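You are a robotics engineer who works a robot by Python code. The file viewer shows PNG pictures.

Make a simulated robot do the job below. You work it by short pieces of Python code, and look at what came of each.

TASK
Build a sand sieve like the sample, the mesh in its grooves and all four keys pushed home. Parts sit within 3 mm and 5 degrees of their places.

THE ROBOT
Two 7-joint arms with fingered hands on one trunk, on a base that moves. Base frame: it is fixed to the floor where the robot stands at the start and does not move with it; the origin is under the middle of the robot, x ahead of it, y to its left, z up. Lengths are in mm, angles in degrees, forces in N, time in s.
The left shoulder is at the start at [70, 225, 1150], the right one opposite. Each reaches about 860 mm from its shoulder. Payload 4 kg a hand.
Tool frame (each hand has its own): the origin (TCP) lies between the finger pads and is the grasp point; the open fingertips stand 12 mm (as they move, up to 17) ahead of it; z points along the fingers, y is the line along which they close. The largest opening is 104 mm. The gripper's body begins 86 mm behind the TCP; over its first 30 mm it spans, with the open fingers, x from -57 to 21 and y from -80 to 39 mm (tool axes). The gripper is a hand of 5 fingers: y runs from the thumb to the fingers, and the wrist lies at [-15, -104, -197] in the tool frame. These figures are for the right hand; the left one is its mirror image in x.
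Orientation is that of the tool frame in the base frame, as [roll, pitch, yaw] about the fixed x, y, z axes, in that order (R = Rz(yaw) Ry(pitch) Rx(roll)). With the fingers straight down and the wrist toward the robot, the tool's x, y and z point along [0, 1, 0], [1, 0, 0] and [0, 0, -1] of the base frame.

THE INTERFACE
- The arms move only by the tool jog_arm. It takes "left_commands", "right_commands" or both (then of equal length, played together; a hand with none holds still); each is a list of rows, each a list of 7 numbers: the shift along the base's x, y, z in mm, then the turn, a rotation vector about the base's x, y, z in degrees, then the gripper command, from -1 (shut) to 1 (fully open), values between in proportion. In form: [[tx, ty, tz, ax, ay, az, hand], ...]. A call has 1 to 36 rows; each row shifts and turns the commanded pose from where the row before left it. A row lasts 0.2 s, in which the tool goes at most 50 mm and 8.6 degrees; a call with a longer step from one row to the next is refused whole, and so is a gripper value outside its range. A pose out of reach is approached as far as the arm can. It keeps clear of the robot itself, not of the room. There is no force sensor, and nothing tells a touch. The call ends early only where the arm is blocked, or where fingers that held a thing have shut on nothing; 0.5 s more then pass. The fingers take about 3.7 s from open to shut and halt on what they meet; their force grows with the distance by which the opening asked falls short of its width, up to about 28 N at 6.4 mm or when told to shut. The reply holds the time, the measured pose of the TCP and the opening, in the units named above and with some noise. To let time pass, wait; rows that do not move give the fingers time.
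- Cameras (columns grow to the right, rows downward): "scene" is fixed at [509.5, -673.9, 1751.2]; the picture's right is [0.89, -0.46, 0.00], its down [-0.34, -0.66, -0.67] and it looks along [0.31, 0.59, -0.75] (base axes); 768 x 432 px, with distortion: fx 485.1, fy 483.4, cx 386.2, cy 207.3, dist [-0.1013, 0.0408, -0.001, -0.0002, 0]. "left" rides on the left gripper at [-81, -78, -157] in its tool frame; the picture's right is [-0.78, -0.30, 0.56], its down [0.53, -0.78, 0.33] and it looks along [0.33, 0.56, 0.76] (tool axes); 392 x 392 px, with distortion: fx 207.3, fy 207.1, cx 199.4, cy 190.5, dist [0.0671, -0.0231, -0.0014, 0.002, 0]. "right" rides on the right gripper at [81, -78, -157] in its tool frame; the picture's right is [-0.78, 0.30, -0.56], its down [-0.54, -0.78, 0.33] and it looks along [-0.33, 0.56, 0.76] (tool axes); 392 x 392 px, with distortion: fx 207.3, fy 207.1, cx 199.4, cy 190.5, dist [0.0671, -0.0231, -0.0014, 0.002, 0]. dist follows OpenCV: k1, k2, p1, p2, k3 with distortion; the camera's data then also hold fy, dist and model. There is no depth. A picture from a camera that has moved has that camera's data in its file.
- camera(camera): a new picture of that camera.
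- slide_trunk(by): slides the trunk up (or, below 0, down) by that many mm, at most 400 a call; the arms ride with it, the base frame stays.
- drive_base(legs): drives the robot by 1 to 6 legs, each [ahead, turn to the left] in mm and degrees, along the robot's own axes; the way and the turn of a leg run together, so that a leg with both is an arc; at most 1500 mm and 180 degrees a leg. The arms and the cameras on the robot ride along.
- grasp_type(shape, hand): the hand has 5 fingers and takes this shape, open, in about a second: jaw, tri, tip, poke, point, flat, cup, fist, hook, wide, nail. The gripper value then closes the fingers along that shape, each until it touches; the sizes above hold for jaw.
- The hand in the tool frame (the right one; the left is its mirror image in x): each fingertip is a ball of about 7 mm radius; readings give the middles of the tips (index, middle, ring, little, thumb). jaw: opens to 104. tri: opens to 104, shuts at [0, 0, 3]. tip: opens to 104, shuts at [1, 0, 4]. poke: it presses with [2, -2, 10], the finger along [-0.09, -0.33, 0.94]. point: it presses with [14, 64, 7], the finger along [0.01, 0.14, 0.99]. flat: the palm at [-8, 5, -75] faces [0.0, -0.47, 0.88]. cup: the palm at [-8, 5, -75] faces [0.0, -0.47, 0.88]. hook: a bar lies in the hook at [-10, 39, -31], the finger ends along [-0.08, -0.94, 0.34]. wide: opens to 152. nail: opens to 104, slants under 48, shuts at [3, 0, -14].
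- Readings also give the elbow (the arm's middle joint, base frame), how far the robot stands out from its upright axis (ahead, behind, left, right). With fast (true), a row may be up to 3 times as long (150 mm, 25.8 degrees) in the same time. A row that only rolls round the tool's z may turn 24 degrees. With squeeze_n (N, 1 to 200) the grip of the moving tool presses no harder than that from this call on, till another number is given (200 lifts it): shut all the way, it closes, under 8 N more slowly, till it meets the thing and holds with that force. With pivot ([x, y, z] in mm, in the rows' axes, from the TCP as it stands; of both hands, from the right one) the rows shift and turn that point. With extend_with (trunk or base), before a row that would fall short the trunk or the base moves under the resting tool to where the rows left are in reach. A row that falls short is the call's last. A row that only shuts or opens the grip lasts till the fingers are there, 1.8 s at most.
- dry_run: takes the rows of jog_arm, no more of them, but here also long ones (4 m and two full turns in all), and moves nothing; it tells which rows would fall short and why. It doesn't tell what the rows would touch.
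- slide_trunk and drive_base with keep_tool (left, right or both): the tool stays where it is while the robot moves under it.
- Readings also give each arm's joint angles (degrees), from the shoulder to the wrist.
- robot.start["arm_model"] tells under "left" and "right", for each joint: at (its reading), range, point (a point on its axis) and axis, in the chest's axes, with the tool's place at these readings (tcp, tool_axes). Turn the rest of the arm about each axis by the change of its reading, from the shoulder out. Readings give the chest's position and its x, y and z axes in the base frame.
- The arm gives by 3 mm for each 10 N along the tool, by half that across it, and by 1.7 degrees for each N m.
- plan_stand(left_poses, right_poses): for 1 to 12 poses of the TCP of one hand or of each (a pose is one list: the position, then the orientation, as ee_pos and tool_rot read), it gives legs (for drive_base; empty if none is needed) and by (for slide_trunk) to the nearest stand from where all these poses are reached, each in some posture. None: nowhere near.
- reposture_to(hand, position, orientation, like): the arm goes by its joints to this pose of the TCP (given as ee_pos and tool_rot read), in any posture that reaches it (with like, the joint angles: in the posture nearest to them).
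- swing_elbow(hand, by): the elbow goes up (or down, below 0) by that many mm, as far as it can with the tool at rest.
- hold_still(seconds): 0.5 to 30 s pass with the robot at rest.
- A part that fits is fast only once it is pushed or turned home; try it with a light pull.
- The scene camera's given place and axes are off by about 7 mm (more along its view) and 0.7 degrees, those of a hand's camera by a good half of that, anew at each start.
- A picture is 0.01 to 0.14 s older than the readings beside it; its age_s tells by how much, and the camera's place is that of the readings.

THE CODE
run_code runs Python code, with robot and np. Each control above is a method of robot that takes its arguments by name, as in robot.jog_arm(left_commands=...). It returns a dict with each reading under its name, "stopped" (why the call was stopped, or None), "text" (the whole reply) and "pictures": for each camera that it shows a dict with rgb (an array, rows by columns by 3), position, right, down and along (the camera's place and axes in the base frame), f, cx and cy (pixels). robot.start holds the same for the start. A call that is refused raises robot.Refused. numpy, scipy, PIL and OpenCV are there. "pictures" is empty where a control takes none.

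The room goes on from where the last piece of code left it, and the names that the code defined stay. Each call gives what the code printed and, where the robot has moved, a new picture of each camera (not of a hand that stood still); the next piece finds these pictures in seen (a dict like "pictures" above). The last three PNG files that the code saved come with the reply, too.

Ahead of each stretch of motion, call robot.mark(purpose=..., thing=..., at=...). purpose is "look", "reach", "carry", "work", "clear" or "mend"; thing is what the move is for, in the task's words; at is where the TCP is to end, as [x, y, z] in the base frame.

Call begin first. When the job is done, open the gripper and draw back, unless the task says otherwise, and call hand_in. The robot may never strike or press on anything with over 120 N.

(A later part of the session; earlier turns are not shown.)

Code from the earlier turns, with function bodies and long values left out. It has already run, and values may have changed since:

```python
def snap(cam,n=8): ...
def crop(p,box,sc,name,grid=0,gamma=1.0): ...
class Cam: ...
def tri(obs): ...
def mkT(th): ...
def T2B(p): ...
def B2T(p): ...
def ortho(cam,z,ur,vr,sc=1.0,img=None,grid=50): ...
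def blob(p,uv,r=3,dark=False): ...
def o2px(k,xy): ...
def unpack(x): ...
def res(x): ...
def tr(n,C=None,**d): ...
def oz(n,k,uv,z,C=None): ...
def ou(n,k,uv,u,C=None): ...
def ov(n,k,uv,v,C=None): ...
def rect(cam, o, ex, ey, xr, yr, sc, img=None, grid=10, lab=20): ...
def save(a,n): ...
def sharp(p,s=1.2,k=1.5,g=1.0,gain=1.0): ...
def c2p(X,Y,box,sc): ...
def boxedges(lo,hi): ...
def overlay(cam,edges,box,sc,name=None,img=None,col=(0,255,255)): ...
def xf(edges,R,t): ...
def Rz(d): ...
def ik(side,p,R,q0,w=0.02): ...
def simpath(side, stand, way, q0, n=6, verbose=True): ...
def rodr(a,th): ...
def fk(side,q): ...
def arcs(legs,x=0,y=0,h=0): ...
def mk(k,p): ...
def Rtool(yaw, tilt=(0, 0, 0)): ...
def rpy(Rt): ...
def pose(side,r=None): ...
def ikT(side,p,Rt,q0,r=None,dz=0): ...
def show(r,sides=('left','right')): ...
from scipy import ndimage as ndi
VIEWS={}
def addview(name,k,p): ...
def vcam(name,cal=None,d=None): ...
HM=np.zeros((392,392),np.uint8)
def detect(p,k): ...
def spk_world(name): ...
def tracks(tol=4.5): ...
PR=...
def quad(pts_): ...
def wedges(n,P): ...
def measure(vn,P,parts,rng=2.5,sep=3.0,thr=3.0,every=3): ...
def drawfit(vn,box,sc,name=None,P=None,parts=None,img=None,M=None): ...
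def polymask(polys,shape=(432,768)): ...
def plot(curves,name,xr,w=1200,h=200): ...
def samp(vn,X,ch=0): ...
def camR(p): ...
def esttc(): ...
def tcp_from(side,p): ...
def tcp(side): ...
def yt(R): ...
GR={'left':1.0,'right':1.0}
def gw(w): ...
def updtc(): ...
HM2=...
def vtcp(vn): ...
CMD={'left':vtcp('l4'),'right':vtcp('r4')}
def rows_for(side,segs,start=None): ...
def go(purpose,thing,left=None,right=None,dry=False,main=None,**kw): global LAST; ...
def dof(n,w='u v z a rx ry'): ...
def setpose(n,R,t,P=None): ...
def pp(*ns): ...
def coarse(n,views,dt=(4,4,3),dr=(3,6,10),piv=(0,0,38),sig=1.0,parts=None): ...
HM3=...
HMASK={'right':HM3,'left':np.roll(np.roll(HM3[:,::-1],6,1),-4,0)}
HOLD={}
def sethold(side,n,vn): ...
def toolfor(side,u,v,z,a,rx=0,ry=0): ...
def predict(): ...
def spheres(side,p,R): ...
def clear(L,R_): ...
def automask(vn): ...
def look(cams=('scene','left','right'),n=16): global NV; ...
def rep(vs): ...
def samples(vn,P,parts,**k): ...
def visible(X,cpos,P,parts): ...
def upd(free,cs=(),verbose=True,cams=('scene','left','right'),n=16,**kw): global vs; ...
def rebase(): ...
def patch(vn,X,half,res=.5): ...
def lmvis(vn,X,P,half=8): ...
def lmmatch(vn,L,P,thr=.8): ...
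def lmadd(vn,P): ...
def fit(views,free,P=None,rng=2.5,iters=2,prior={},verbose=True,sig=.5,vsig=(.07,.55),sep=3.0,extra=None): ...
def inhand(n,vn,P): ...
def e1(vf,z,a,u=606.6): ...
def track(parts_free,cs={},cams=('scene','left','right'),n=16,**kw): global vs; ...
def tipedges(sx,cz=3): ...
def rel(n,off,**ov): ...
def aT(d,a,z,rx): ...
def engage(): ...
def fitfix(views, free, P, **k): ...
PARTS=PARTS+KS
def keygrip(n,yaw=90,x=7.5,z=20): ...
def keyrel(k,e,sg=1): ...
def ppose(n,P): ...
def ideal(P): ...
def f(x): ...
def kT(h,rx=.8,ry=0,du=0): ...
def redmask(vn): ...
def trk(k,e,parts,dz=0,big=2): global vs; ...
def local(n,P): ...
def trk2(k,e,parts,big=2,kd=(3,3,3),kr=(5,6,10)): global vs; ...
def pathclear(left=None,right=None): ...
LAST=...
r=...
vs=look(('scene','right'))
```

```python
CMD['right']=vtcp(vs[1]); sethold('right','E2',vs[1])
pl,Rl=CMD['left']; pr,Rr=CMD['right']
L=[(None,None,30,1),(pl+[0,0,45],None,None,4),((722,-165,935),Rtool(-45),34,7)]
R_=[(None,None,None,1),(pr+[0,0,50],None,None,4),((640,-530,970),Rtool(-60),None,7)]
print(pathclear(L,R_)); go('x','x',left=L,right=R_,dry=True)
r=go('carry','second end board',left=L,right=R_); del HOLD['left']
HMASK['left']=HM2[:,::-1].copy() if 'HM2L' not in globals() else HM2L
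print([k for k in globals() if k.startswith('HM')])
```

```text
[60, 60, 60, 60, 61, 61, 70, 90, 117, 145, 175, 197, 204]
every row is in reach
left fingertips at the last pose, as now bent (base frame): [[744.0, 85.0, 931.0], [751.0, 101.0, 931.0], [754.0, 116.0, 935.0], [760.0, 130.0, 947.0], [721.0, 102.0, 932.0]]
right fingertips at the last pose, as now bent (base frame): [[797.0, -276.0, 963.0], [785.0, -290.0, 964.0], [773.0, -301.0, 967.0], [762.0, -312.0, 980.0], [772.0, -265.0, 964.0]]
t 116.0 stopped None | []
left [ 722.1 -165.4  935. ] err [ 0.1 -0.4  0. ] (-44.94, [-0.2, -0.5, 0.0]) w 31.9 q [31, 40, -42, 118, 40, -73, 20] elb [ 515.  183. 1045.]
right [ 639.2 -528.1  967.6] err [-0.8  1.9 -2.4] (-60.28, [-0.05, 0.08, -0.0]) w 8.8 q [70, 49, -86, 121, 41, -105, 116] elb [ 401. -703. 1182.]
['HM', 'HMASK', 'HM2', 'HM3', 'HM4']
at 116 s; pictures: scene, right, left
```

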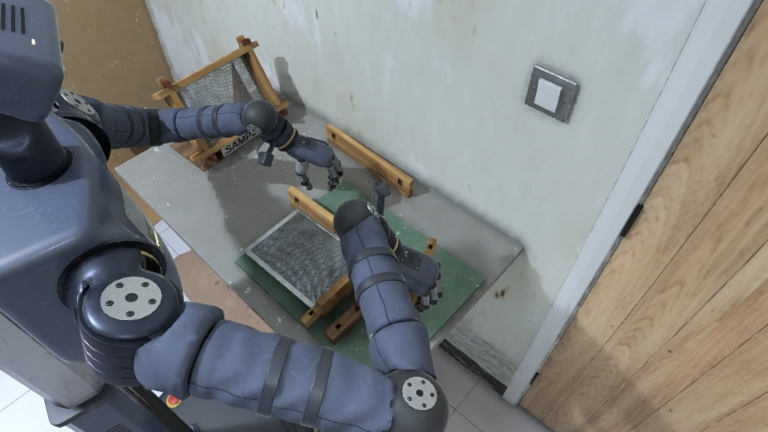

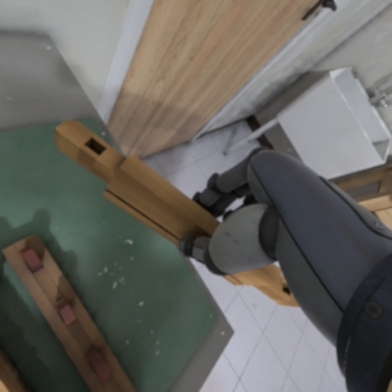

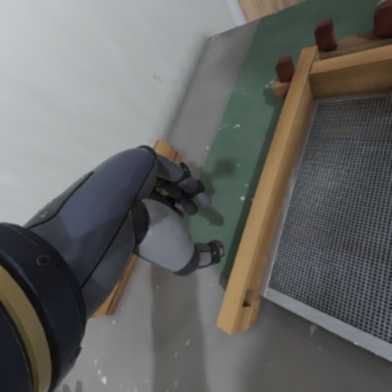

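```python
Ms=track(dof('A')+dof('E1')+dof('M')+dof('E2')+dof('K1'),{'A':((3,3,3),(1.5,4,1.5)),'E2':((3,3,3),(5,3,4))})
engage()
a=drawfit(vs[1],(200,10,392,350),5,'a.png')
q=LAST['left_joint angles']
for wp in [(724,-140,930,-60),(722,-113,930,-75),(720,-113,875,-75),(720,-113,875,-90)]:
    q,e=ikT('left',np.array(wp[:3],float),Rtool(wp[3]),q); Rc=np.array(LAST['chest axes']).T; print(wp,round(e,1),q.round(),B2T(fk('left',q)[2][[3,5]]@Rc.T+LAST['chest position']))
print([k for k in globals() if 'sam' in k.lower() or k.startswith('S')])
```

```text
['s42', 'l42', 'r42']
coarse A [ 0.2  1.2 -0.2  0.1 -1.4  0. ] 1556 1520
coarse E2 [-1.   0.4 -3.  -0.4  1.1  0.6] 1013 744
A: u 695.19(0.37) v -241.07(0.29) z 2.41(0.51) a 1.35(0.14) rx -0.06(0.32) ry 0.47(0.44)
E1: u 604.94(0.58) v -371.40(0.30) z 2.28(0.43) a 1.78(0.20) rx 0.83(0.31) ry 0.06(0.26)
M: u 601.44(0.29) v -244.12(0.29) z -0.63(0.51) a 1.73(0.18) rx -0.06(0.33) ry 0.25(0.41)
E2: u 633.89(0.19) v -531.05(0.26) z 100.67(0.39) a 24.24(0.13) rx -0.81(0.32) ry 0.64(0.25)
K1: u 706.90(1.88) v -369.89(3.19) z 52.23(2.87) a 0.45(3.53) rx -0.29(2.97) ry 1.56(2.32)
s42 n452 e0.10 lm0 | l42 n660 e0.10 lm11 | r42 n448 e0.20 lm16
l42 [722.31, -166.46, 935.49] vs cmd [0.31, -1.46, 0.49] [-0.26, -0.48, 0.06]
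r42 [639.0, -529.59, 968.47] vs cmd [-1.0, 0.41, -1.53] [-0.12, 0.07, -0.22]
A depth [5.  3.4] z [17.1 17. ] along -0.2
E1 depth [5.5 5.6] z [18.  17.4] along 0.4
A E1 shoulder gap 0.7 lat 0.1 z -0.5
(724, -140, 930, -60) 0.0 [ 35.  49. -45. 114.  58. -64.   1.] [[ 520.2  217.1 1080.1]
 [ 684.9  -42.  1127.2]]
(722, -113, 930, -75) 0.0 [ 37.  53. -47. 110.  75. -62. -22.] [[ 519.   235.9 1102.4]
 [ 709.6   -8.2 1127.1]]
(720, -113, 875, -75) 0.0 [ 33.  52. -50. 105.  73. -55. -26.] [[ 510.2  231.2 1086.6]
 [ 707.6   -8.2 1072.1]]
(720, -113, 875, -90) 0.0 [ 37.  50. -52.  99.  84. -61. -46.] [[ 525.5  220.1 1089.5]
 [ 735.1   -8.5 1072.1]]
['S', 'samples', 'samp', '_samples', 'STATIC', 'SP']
at 116 s; pictures: a.png
```

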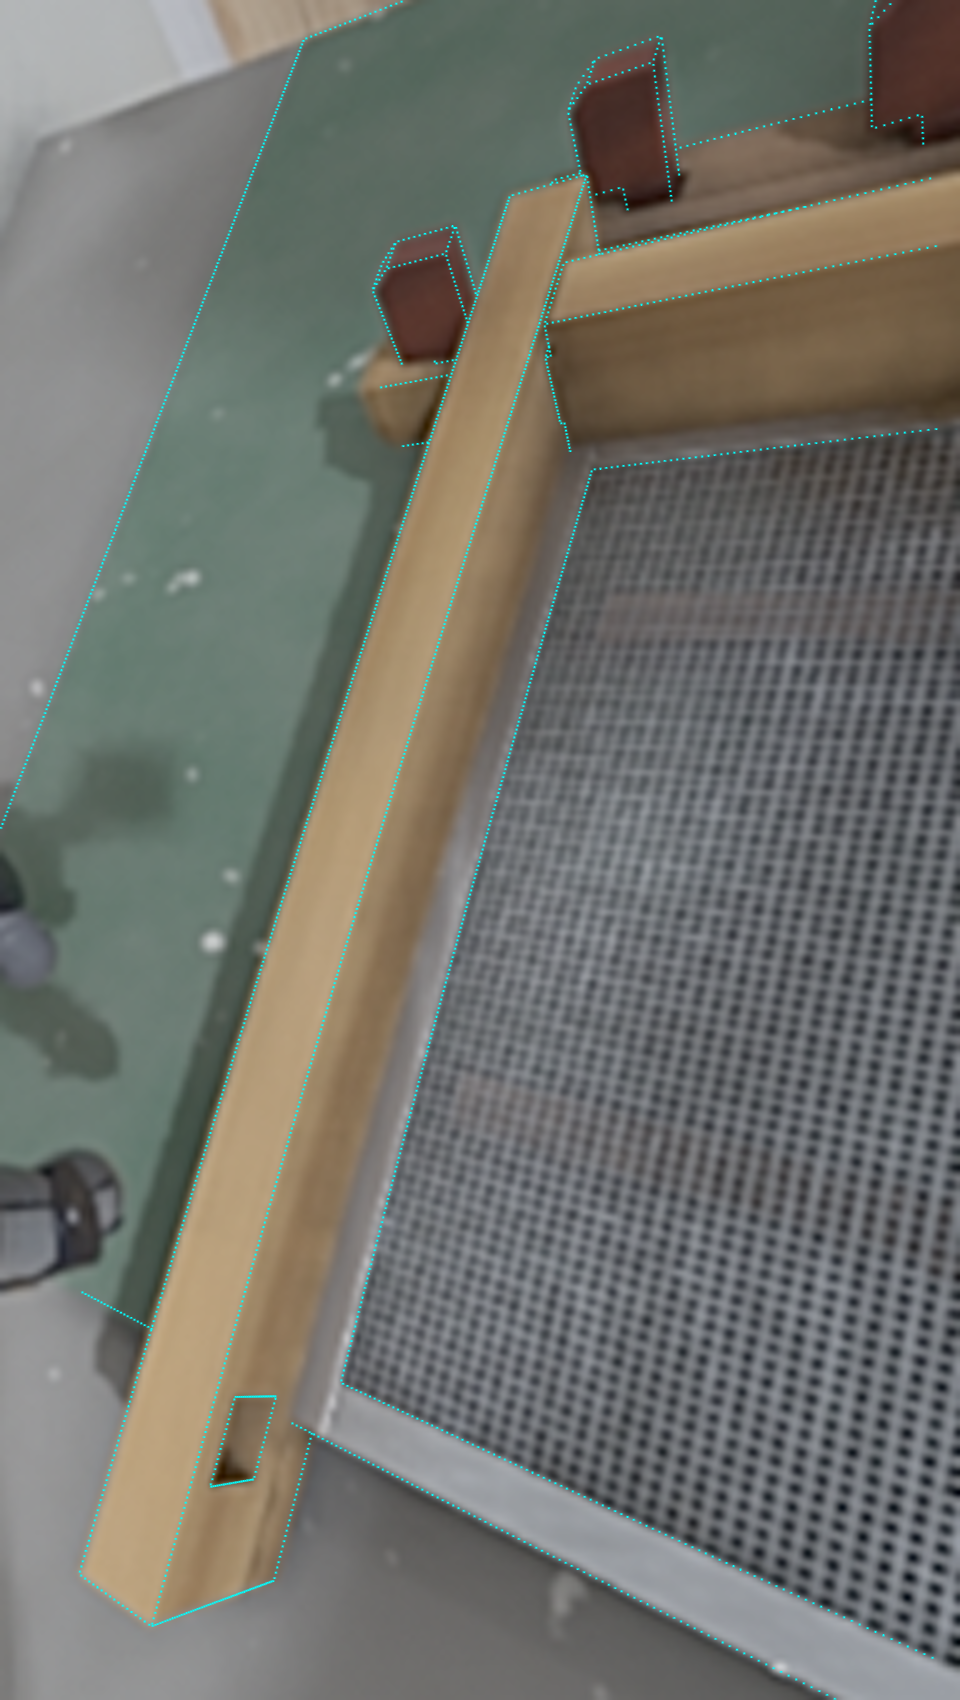

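```python
pe,Re=toolfor('right',543,-102,11,180.0); print(pe,yt(Re))
R_=[((548,-265,962),Rtool(50),None,14,'lin'),(pe+[0,-14,16],Rtool(91),None,6,'lin'),(pe,Re,None,3)]
L=[((722,-117,915),Rtool(-82),34,8),((717,-117,878),None,None,4)]
print(pathclear(L,R_)); go('x','x',left=L,right=R_,dry=True)
```

```text
[ 538.4 -100.9  878.9] (95.55, [-0.39, 0.8, -0.0])
[203, 184, 177, 178, 184, 195, 209, 223, 210, 195, 180, 168, 159, 152, 139, 116, 99, 89, 72, 56, 49, 52, 52, 52]
every row is in reach
left fingertips at the last pose, as now bent (base frame): [[718.0, 116.0, 873.0], [733.0, 124.0, 873.0], [747.0, 132.0, 877.0], [761.0, 137.0, 889.0], [700.0, 162.0, 874.0]]
right fingertips at the last pose, as now bent (base frame): [[529.0, 102.0, 873.0], [544.0, 109.0, 875.0], [560.0, 115.0, 878.0], [573.0, 120.0, 891.0], [545.0, 81.0, 874.0]]
at 116 s; pictures: scene
```

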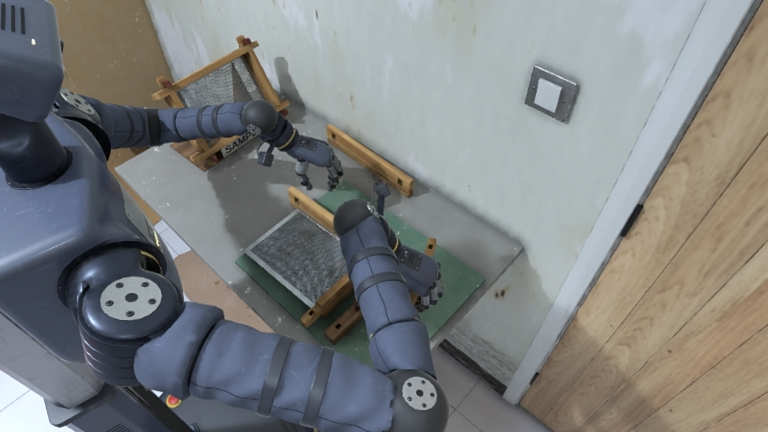

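```python
R_=[((548,-265,964),Rtool(50),None,14,'lin'),(pe+[0,-4,28],Rtool(92),None,6,'lin'),(pe,Re,None,3)]
r=go('carry','second end board',left=L,right=R_)
Ms=track(dof('A')+dof('E1')+dof('M')+dof('E2'),{'E2':((3,3,3),(5,3,4))})
engage()
save(np.hstack([drawfit(v,(0,0,392,392),2) for v in vs[1:]]),'a.png')
```

```text
t 121.1 stopped None | []
left [ 716.9 -115.4  877.7] err [-0.1  1.6 -0.3] (-81.87, [0.29, -0.0, -0.0]) w 31.9 q [31, 48, -44, 103, 75, -62, -36] elb [ 507.  221. 1068.]
right [538.4 -98.4 879. ] err [-0.   2.5  0.1] (95.51, [-0.28, 1.17, -0.0]) w 8.1 q [79, 2, -113, 100, 80, -33, -8] elb [ 555. -488. 1187.]
['s43', 'l43', 'r43']
coarse E2 [-0.9  3.  -0.8 -0.6  0.4 -0. ] 1844 1086
A: u 694.80(0.50) v -240.98(0.27) z 2.80(0.40) a 1.25(0.10) rx -0.20(0.14) ry 0.81(0.51)
E1: u 604.85(0.91) v -371.53(0.79) z 3.01(0.55) a 1.93(0.43) rx 0.88(0.89) ry 0.08(0.34)
M: u 601.67(0.32) v -244.10(0.26) z -0.62(0.52) a 1.80(0.17) rx 0.06(0.19) ry 0.08(0.34)
E2: u 542.00(0.22) v -99.84(0.39) z 11.04(0.41) a 180.05(0.11) rx 0.60(0.33) ry 0.40(0.22)
s43 n432 e0.10 lm0 | l43 n616 e0.11 lm6 | r43 n467 e0.19 lm2
l43 [717.03, -117.42, 877.43] vs cmd [0.03, -0.42, -0.57] [0.26, -0.03, 0.08]
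r43 [537.5, -99.15, 879.07] vs cmd [-0.89, 1.75, 0.2] [0.04, 0.4, 0.01]
A depth [5.8 3.5] z [16.4 17.4] along -0.3
E1 depth [5.3 5.7] z [16.7 16.7] along 0.8
E2 depth [-13.7  -8.5] z [ 9.1 10. ] along -55.7
A E1 shoulder gap 0.5 lat 0.3 z -0.5
A E2 shoulder gap 57.2 lat 14.1 z 7.1
at 121 s; pictures: scene, right, left, a.png
```

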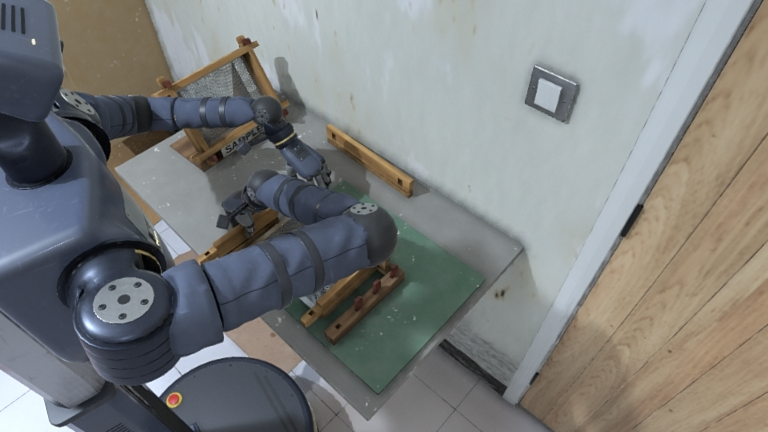

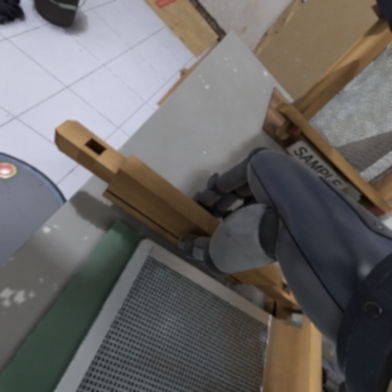

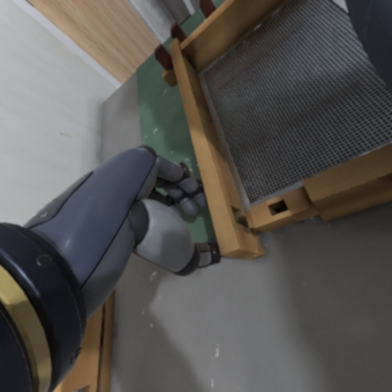

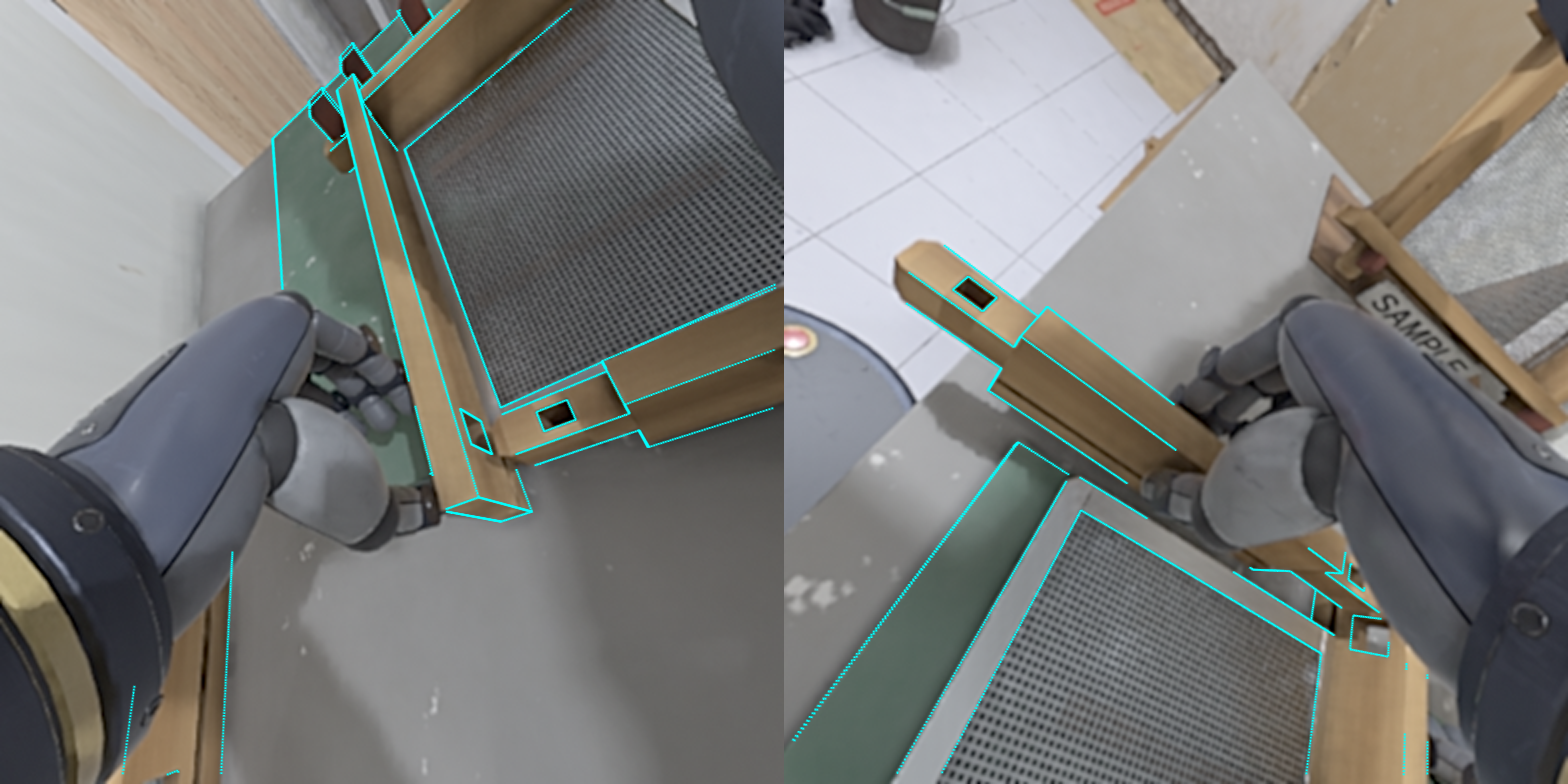

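```python
crop(sharp(VIEWS[vs[2]]['p'],1.2,1,.7),(95,170,325,350),7,'a.png')
# groove profile on E2's inner face
def gprof(vn,n,xs,face=('y',8.15),zs=np.arange(8,26,.1)):
    R,t=ppose(n,PR); c=vcam(vn); f=VIEWS[vn]['p']['f32'].mean(2); out=[]
    for x in xs:
        X=np.array([[x,face[1],z] if face[0]=='y' else [face[1],x,z] for z in zs])@R.T+t; uv=c.proj(T2B(X)); out.append(ndi.map_coordinates(f,[uv[:,1],uv[:,0]],order=3))
    pr=np.mean(out,0); bg=np.interp(zs,[zs[20],zs[-20]],[pr[10:30].mean(),pr[-30:-10].mean()]); d=np.maximum(bg-pr,0); k=d>.5*d.max()
    return round((zs[k]*d[k]).sum()/d[k].sum(),2),round(k.sum()*.1,1),round(d.max()/bg.mean(),2)
for x0 in(20,35,50,65): print(x0,gprof(vs[2],'E2',np.arange(x0,x0+12,.5)))
for x0 in(-80,-70): print(x0,gprof(vs[2],'E2',np.arange(x0,x0+10,.5)))
print('A',gprof(vs[1],'A',np.arange(138,154,.5),('x',-8.07)))
def edge(n,pts):
    R,t=ppose('M',PR); Rn,tn=ppose(n,PR); l=(np.array([(a,b,20.5) for a,b in pts])@R.T+t-tn)@Rn; return l.round(2)
print(edge('E2',[(-90,125.2),(-30,125.2),(30,125.2),(85,125.2)]))
```

```text
20 (np.float64(15.77), np.float64(5.4), np.float64(0.48))
35 (np.float64(15.94), np.float64(5.4), np.float64(0.49))
50 (np.float64(15.84), np.float64(5.4), np.float64(0.51))
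65 (np.float64(15.76), np.float64(5.4), np.float64(0.54))
-80 (np.float64(15.36), np.float64(5.6), np.float64(0.32))
-70 (np.float64(15.68), np.float64(5.6), np.float64(0.22))
A (np.float64(14.61), np.float64(4.6), np.float64(0.03))
[[  34.3   21.9    9.1]
 [ -25.7   20.     9.4]
 [ -85.7   18.2    9.7]
 [-140.6   16.5   10. ]]
at 121 s; pictures: a.png
```

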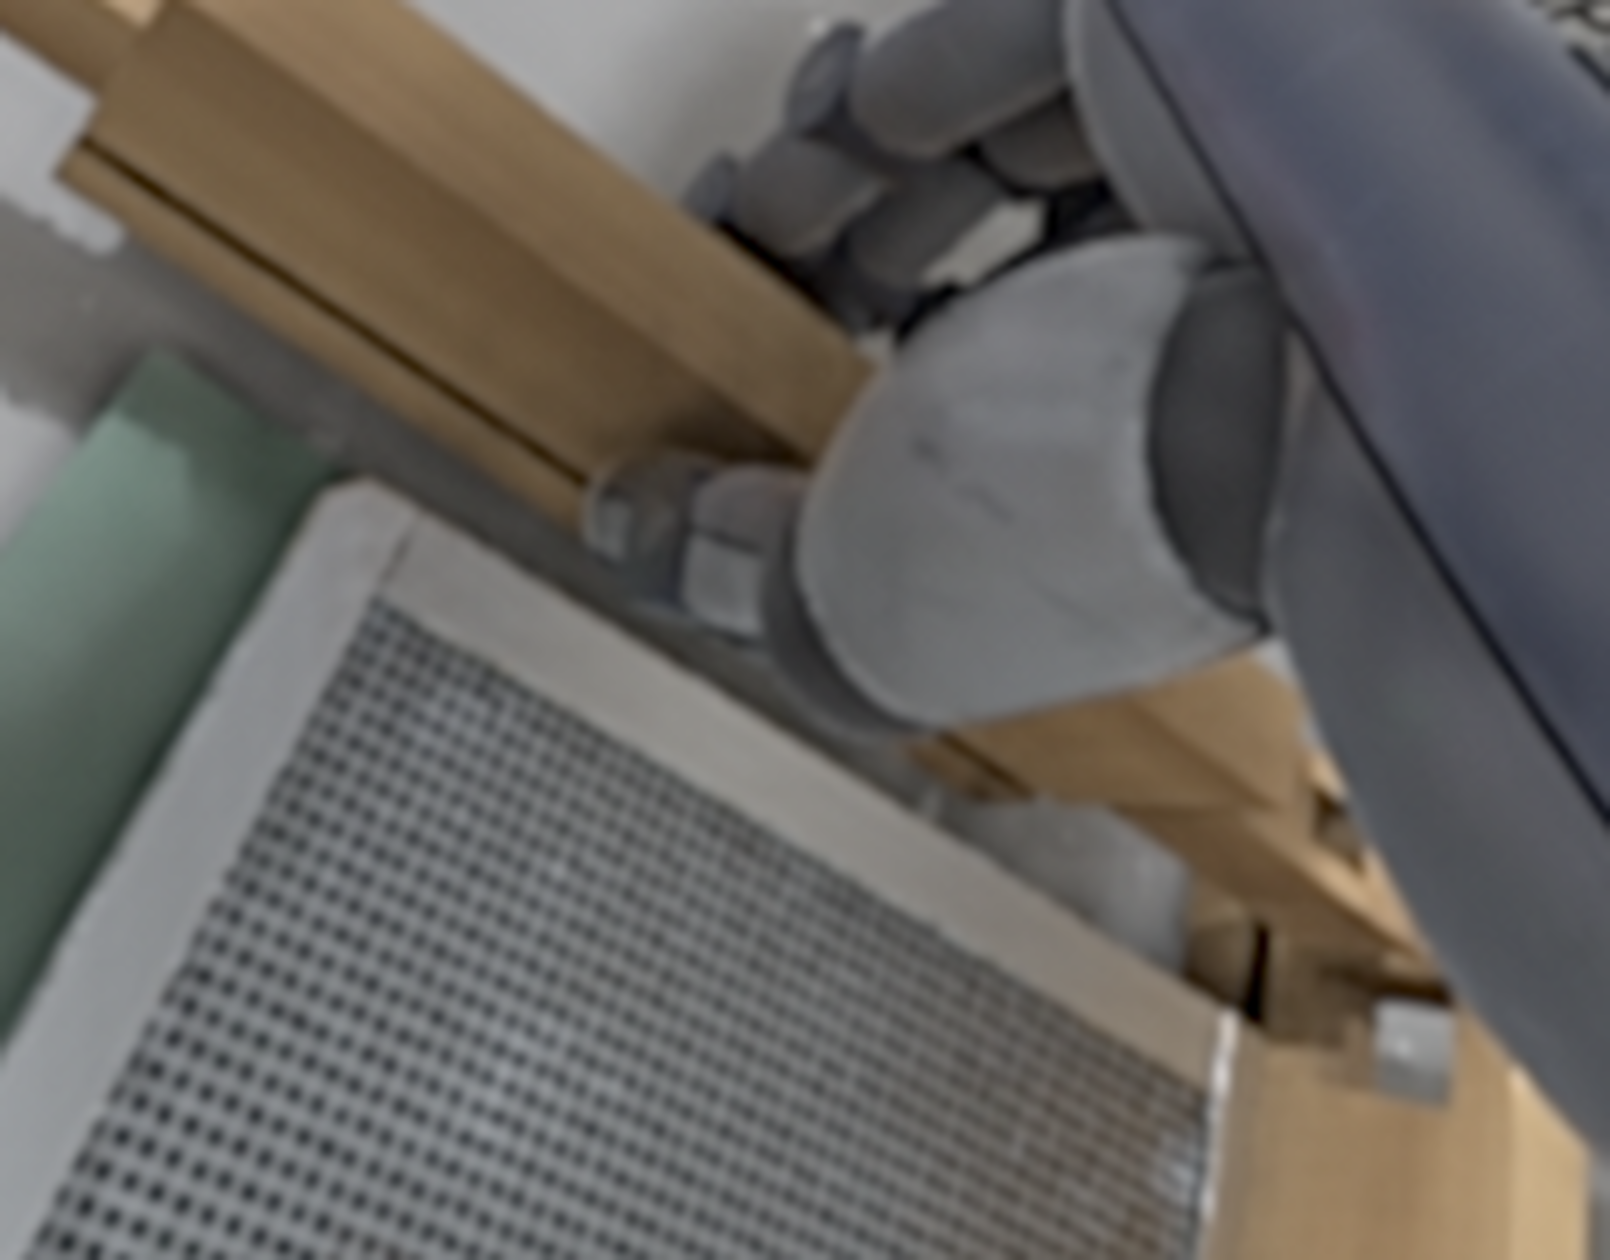

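```python
pe,Re=toolfor('right',546,-108.6,6.0,180.0)
r=go('carry','second end board',right=[(pe,Re,None,4)])
Ms=track(dof('A')+dof('E1')+dof('M')+dof('E2'),{'E2':((2.5,2.5,2.5),(2,1,1.5))})
engage(); print(edge('E2',[(-87,125.2),(30,125.2)]))
```

```text
t 122.4 stopped None | []
right [ 541.3 -108.8  873.9] err [ 0.1 -1.3 -0.1] (95.32, [-0.78, 0.75, -0.01]) w 8.3 q [79, 4, -113, 101, 80, -33, -9] elb [ 552. -495. 1190.]
['s44', 'l44', 'r44']
coarse E2 [-0.7 -2.2 -2.5  0.5  0.9  0.7] 1698 1144
A: u 695.17(0.58) v -241.13(0.30) z 2.42(0.42) a 1.35(0.13) rx -0.26(0.15) ry 0.50(0.51)
E1: u 605.01(0.99) v -371.37(0.96) z 3.60(0.71) a 2.33(0.57) rx -0.33(1.20) ry -0.25(0.43)
M: u 601.71(0.43) v -244.26(0.45) z -1.58(0.71) a 1.71(0.20) rx -0.29(0.36) ry -0.50(0.47)
E2: u 545.38(0.22) v -110.24(0.36) z 6.45(0.40) a -179.49(0.10) rx 0.96(0.29) ry 0.59(0.20)
s44 n420 e0.10 lm0 | l44 n620 e0.10 lm6 | r44 n403 e0.27 lm2
l44 [716.81, -117.59, 877.45] vs cmd [-0.22, -0.17, 0.02] [0.01, -0.02, 0.01]
r44 [540.6, -109.05, 874.07] vs cmd [-0.61, -1.56, 0.08] [0.24, -0.08, -0.11]
A depth [5.  3.4] z [17.4 17.1] along -0.3
E1 depth [5.1 6.9] z [15.6 16.4] along 0.4
E2 depth [-2.9  0.7] z [10.9 14.1] along -52.2
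A E1 shoulder gap 0.9 lat -1.4 z 0.8
A E2 shoulder gap 53.8 lat 4.3 z 3.1
[[ 34.8  10.9  10.9]
 [-82.2   8.4  13. ]]
at 122 s; pictures: scene, right
```

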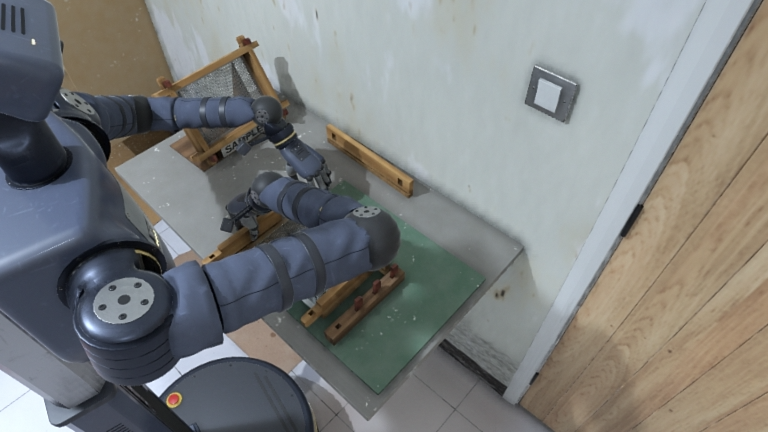

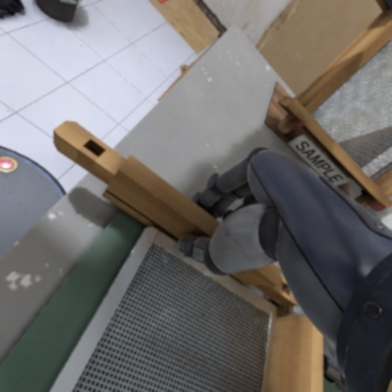

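```python
MP={'M_z':(-.5,.3),'M_rx':(0,.15),'M_ry':(0.1,.15)}
fit({v:PARTS for v in vs},dof('A')+dof('M')+dof('E2'),iters=2,prior=MP); rebase(); print(edge('E2',[(-87,125.2),(30,125.2)]))
v0=PR['E2_v']
p1,R1=toolfor('right',546,v0+.3,4.8,180.2,0.3,0.1); p2,R2=toolfor('right',547,v0-4.0,2.0,180.2,0.3,0.1)
r=go('carry','second end board',right=[(p1,R1,None,2),(p2,R2,None,7,'lin')])
Ms=track(dof('A')+dof('E1')+dof('M')+dof('E2'),{'E2':((2.5,2.5,2.5),(2,1,1.5)),'A':((3,4,2),(1,2,1.5)),'M':((3,4,1),(.5,.5,1.5))},prior=MP)
engage(); print(edge('E2',[(-87,125.2),(30,125.2)]))
crop(sharp(VIEWS[vs[2]]['p'],1.2,1,.7),(95,170,325,350),7,'a.png')
```

```text
A: u 695.18(0.59) v -241.19(0.29) z 2.47(0.39) a 1.35(0.13) rx -0.24(0.15) ry 0.46(0.52)
M: u 601.21(0.31) v -244.65(0.34) z -0.56(0.25) a 1.87(0.16) rx 0.00(0.13) ry 0.10(0.13)
E2: u 545.39(0.21) v -110.29(0.35) z 6.52(0.38) a -179.49(0.10) rx 0.96(0.29) ry 0.58(0.20)
s44 n419 e0.10 lm0 | l44 n622 e0.10 lm7 | r44 n405 e0.29 lm2
[[ 35.4  11.5  13.4]
 [-81.5   8.7  14.3]]
t 124.6 stopped None | []
right [ 544.3 -110.4  870.3] err [2.4 2.2 0.8] (94.99, [-1.35, 0.09, -0.0]) w 8.3 q [79, 4, -114, 100, 79, -33, -8] elb [ 548. -494. 1187.]
['s45', 'l45', 'r45']
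coarse E2 [ 1.5  2.5 -0.1 -1.1  0.3  0.3] 1765 1004
coarse A [-0.3  1.9  0.7  0.3 -0.7  0.1] 1421 1348
coarse M [ 0.6  0.5  1.  -0.5  0.3 -0.3] 1111 957
A: u 695.21(0.60) v -241.34(0.28) z 2.62(0.40) a 1.33(0.13) rx -0.21(0.15) ry 0.64(0.52)
E1: u 604.90(0.81) v -371.55(1.07) z 3.63(0.72) a 2.37(0.62) rx -0.18(1.21) ry -0.23(0.46)
M: u 601.81(0.28) v -244.63(0.32) z -0.59(0.25) a 1.89(0.14) rx -0.00(0.13) ry 0.11(0.13)
E2: u 548.49(0.20) v -112.88(0.34) z 2.79(0.37) a -179.58(0.11) rx -0.20(0.29) ry -0.07(0.20)
s45 n419 e0.10 lm0 | l45 n599 e0.11 lm8 | r45 n384 e0.20 lm2
l45 [716.93, -117.53, 877.43] vs cmd [0.12, 0.15, 0.02] [-0.01, 0.01, -0.0]
r45 [543.46, -111.05, 870.45] vs cmd [1.56, 1.53, 0.9] [-0.04, -0.14, -0.04]
A depth [5.6 3.3] z [16.7 17.5] along -0.3
E1 depth [5.6 7. ] z [16.8 15.8] along 1.2
E2 depth [-1.3  3.1] z [17.3 16.8] along -49.2
A E1 shoulder gap 1.1 lat -1.4 z 0.7
A E2 shoulder gap 51.3 lat 2.5 z -0.0
[[ 37.8   9.3  17.3]
 [-79.2   6.3  16.9]]
at 125 s; pictures: scene, right, a.png
```

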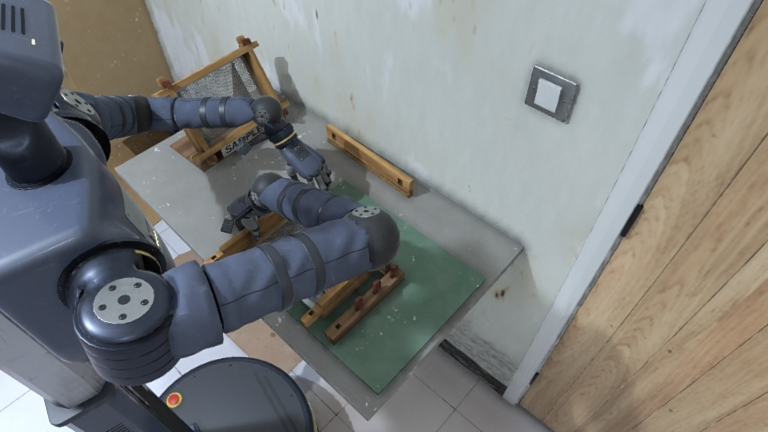

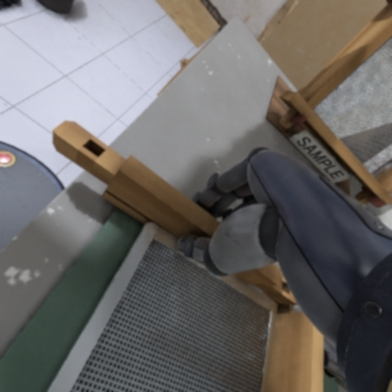

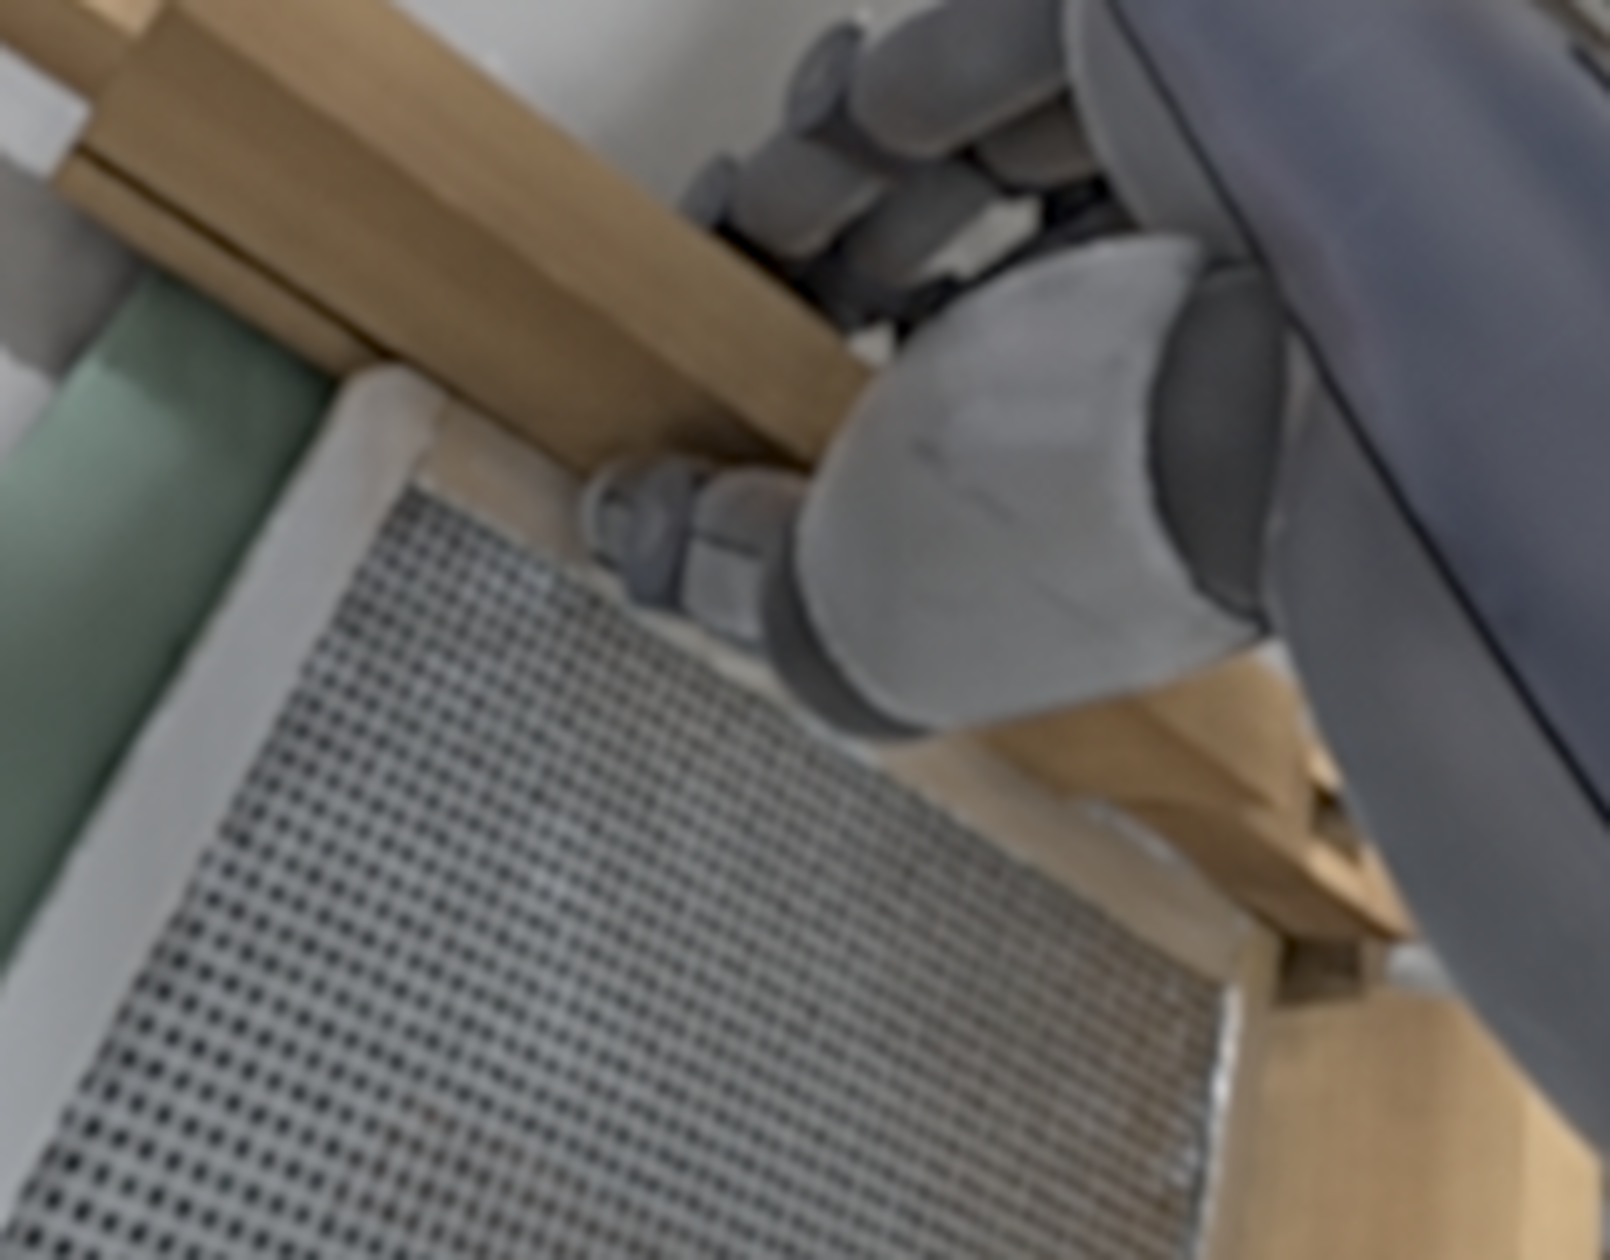

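```python
def tipsin(side,n,vn=None):
    p,R=vtcp(vn) if vn else CMD[side]; Rn,tn=ppose(n,PR); return ((np.array(LAST[side+'_fingertips'])@R.T+p-tn)@Rn).round(1)
t_=tipsin('left','A'); print(t_)
gap=min(t_[0,0],t_[4,0])-8.07-7.5; print('gap',gap)
pl,Rl=CMD['left']
p2,R2=toolfor('right',549.5,-117.0,2.9,181.5,0,0)
r=go('carry','second end board',left=[(pl+[-(gap-1.0),2,0],None,None,5)],right=[(p2,R2,None,5,'lin')])
Ms=track(dof('A')+dof('E1')+dof('M')+dof('E2'),{'E2':((2.5,2.5,2.5),(2,1,1.5))},prior=MP)
engage(); print(edge('E2',[(-87,125.2),(30,125.2)])); print(tipsin('left','A'))
crop(sharp(VIEWS[vs[2]]['p'],1.2,1,.7),(95,170,325,350),6,'a.png'); drawfit(vs[1],(170,140,340,280),8,'b.png');
```

```text
[[ 20.5  98.8  43.4]
 [ 37.5 101.6  43. ]
 [ 54.1 102.6  48.3]
 [ 69.  102.7  60.6]
 [ 21.1 147.5  44.7]]
gap 4.93
t 125.9 stopped None | []
left [ 713.3 -113.8  876.7] err [ 0.3  1.8 -0.8] (-82.04, [0.33, -0.02, -0.0]) w 31.9 q [30, 49, -44, 104, 75, -62, -36] elb [ 505.  225. 1073.]
right [ 544.9 -114.5  869.7] err [ 0.4  0.9 -0.8] (96.03, [-1.42, 0.18, -0.0]) w 7.5 q [79, 4, -114, 100, 80, -33, -11] elb [ 551. -500. 1187.]
['s46', 'l46', 'r46']
coarse E2 [-0.4  1.8 -2.5 -0.5 -0.3 -0.4] 1702 1324
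A: u 696.21(0.74) v -241.42(0.26) z 2.57(0.39) a 1.41(0.13) rx -0.15(0.16) ry -1.29(0.68)
E1: u 604.57(0.94) v -370.72(1.54) z 3.77(0.84) a 2.76(0.84) rx -0.01(1.14) ry -0.48(0.58)
M: u 601.84(0.29) v -244.67(0.39) z -0.65(0.25) a 1.92(0.17) rx 0.01(0.13) ry 0.13(0.13)
E2: u 548.85(0.21) v -116.23(0.33) z 2.15(0.40) a -178.83(0.12) rx 0.09(0.28) ry -0.01(0.22)
s46 n402 e0.10 lm0 | l46 n589 e0.10 lm8 | r46 n397 e0.21 lm2
l46 [713.85, -115.78, 876.83] vs cmd [0.84, -0.24, -0.6] [-0.01, 0.0, -0.06]
r46 [544.05, -114.77, 870.21] vs cmd [-0.44, 0.63, -0.37] [-0.22, 0.06, -0.05]
A depth [5.1 3. ] z [16.8 17.6] along -0.2
E1 depth [5.9 8.4] z [17.  15.1] along 1.7
E2 depth [2.6 4.8] z [17.9 17.5] along -48.8
A E1 shoulder gap 1.4 lat -2.9 z 1.6
A E2 shoulder gap 50.5 lat 0.2 z 1.2
[[ 38.2   5.4  17.9]
 [-78.8   3.9  17.6]]
[[ 18.1 100.8  42.2]
 [ 35.  103.5  41.2]
 [ 51.7 104.4  45.9]
 [ 67.1 104.5  57.7]
 [ 18.8 149.5  43.5]]
at 126 s; pictures: scene, right, left, a.png, b.png
```

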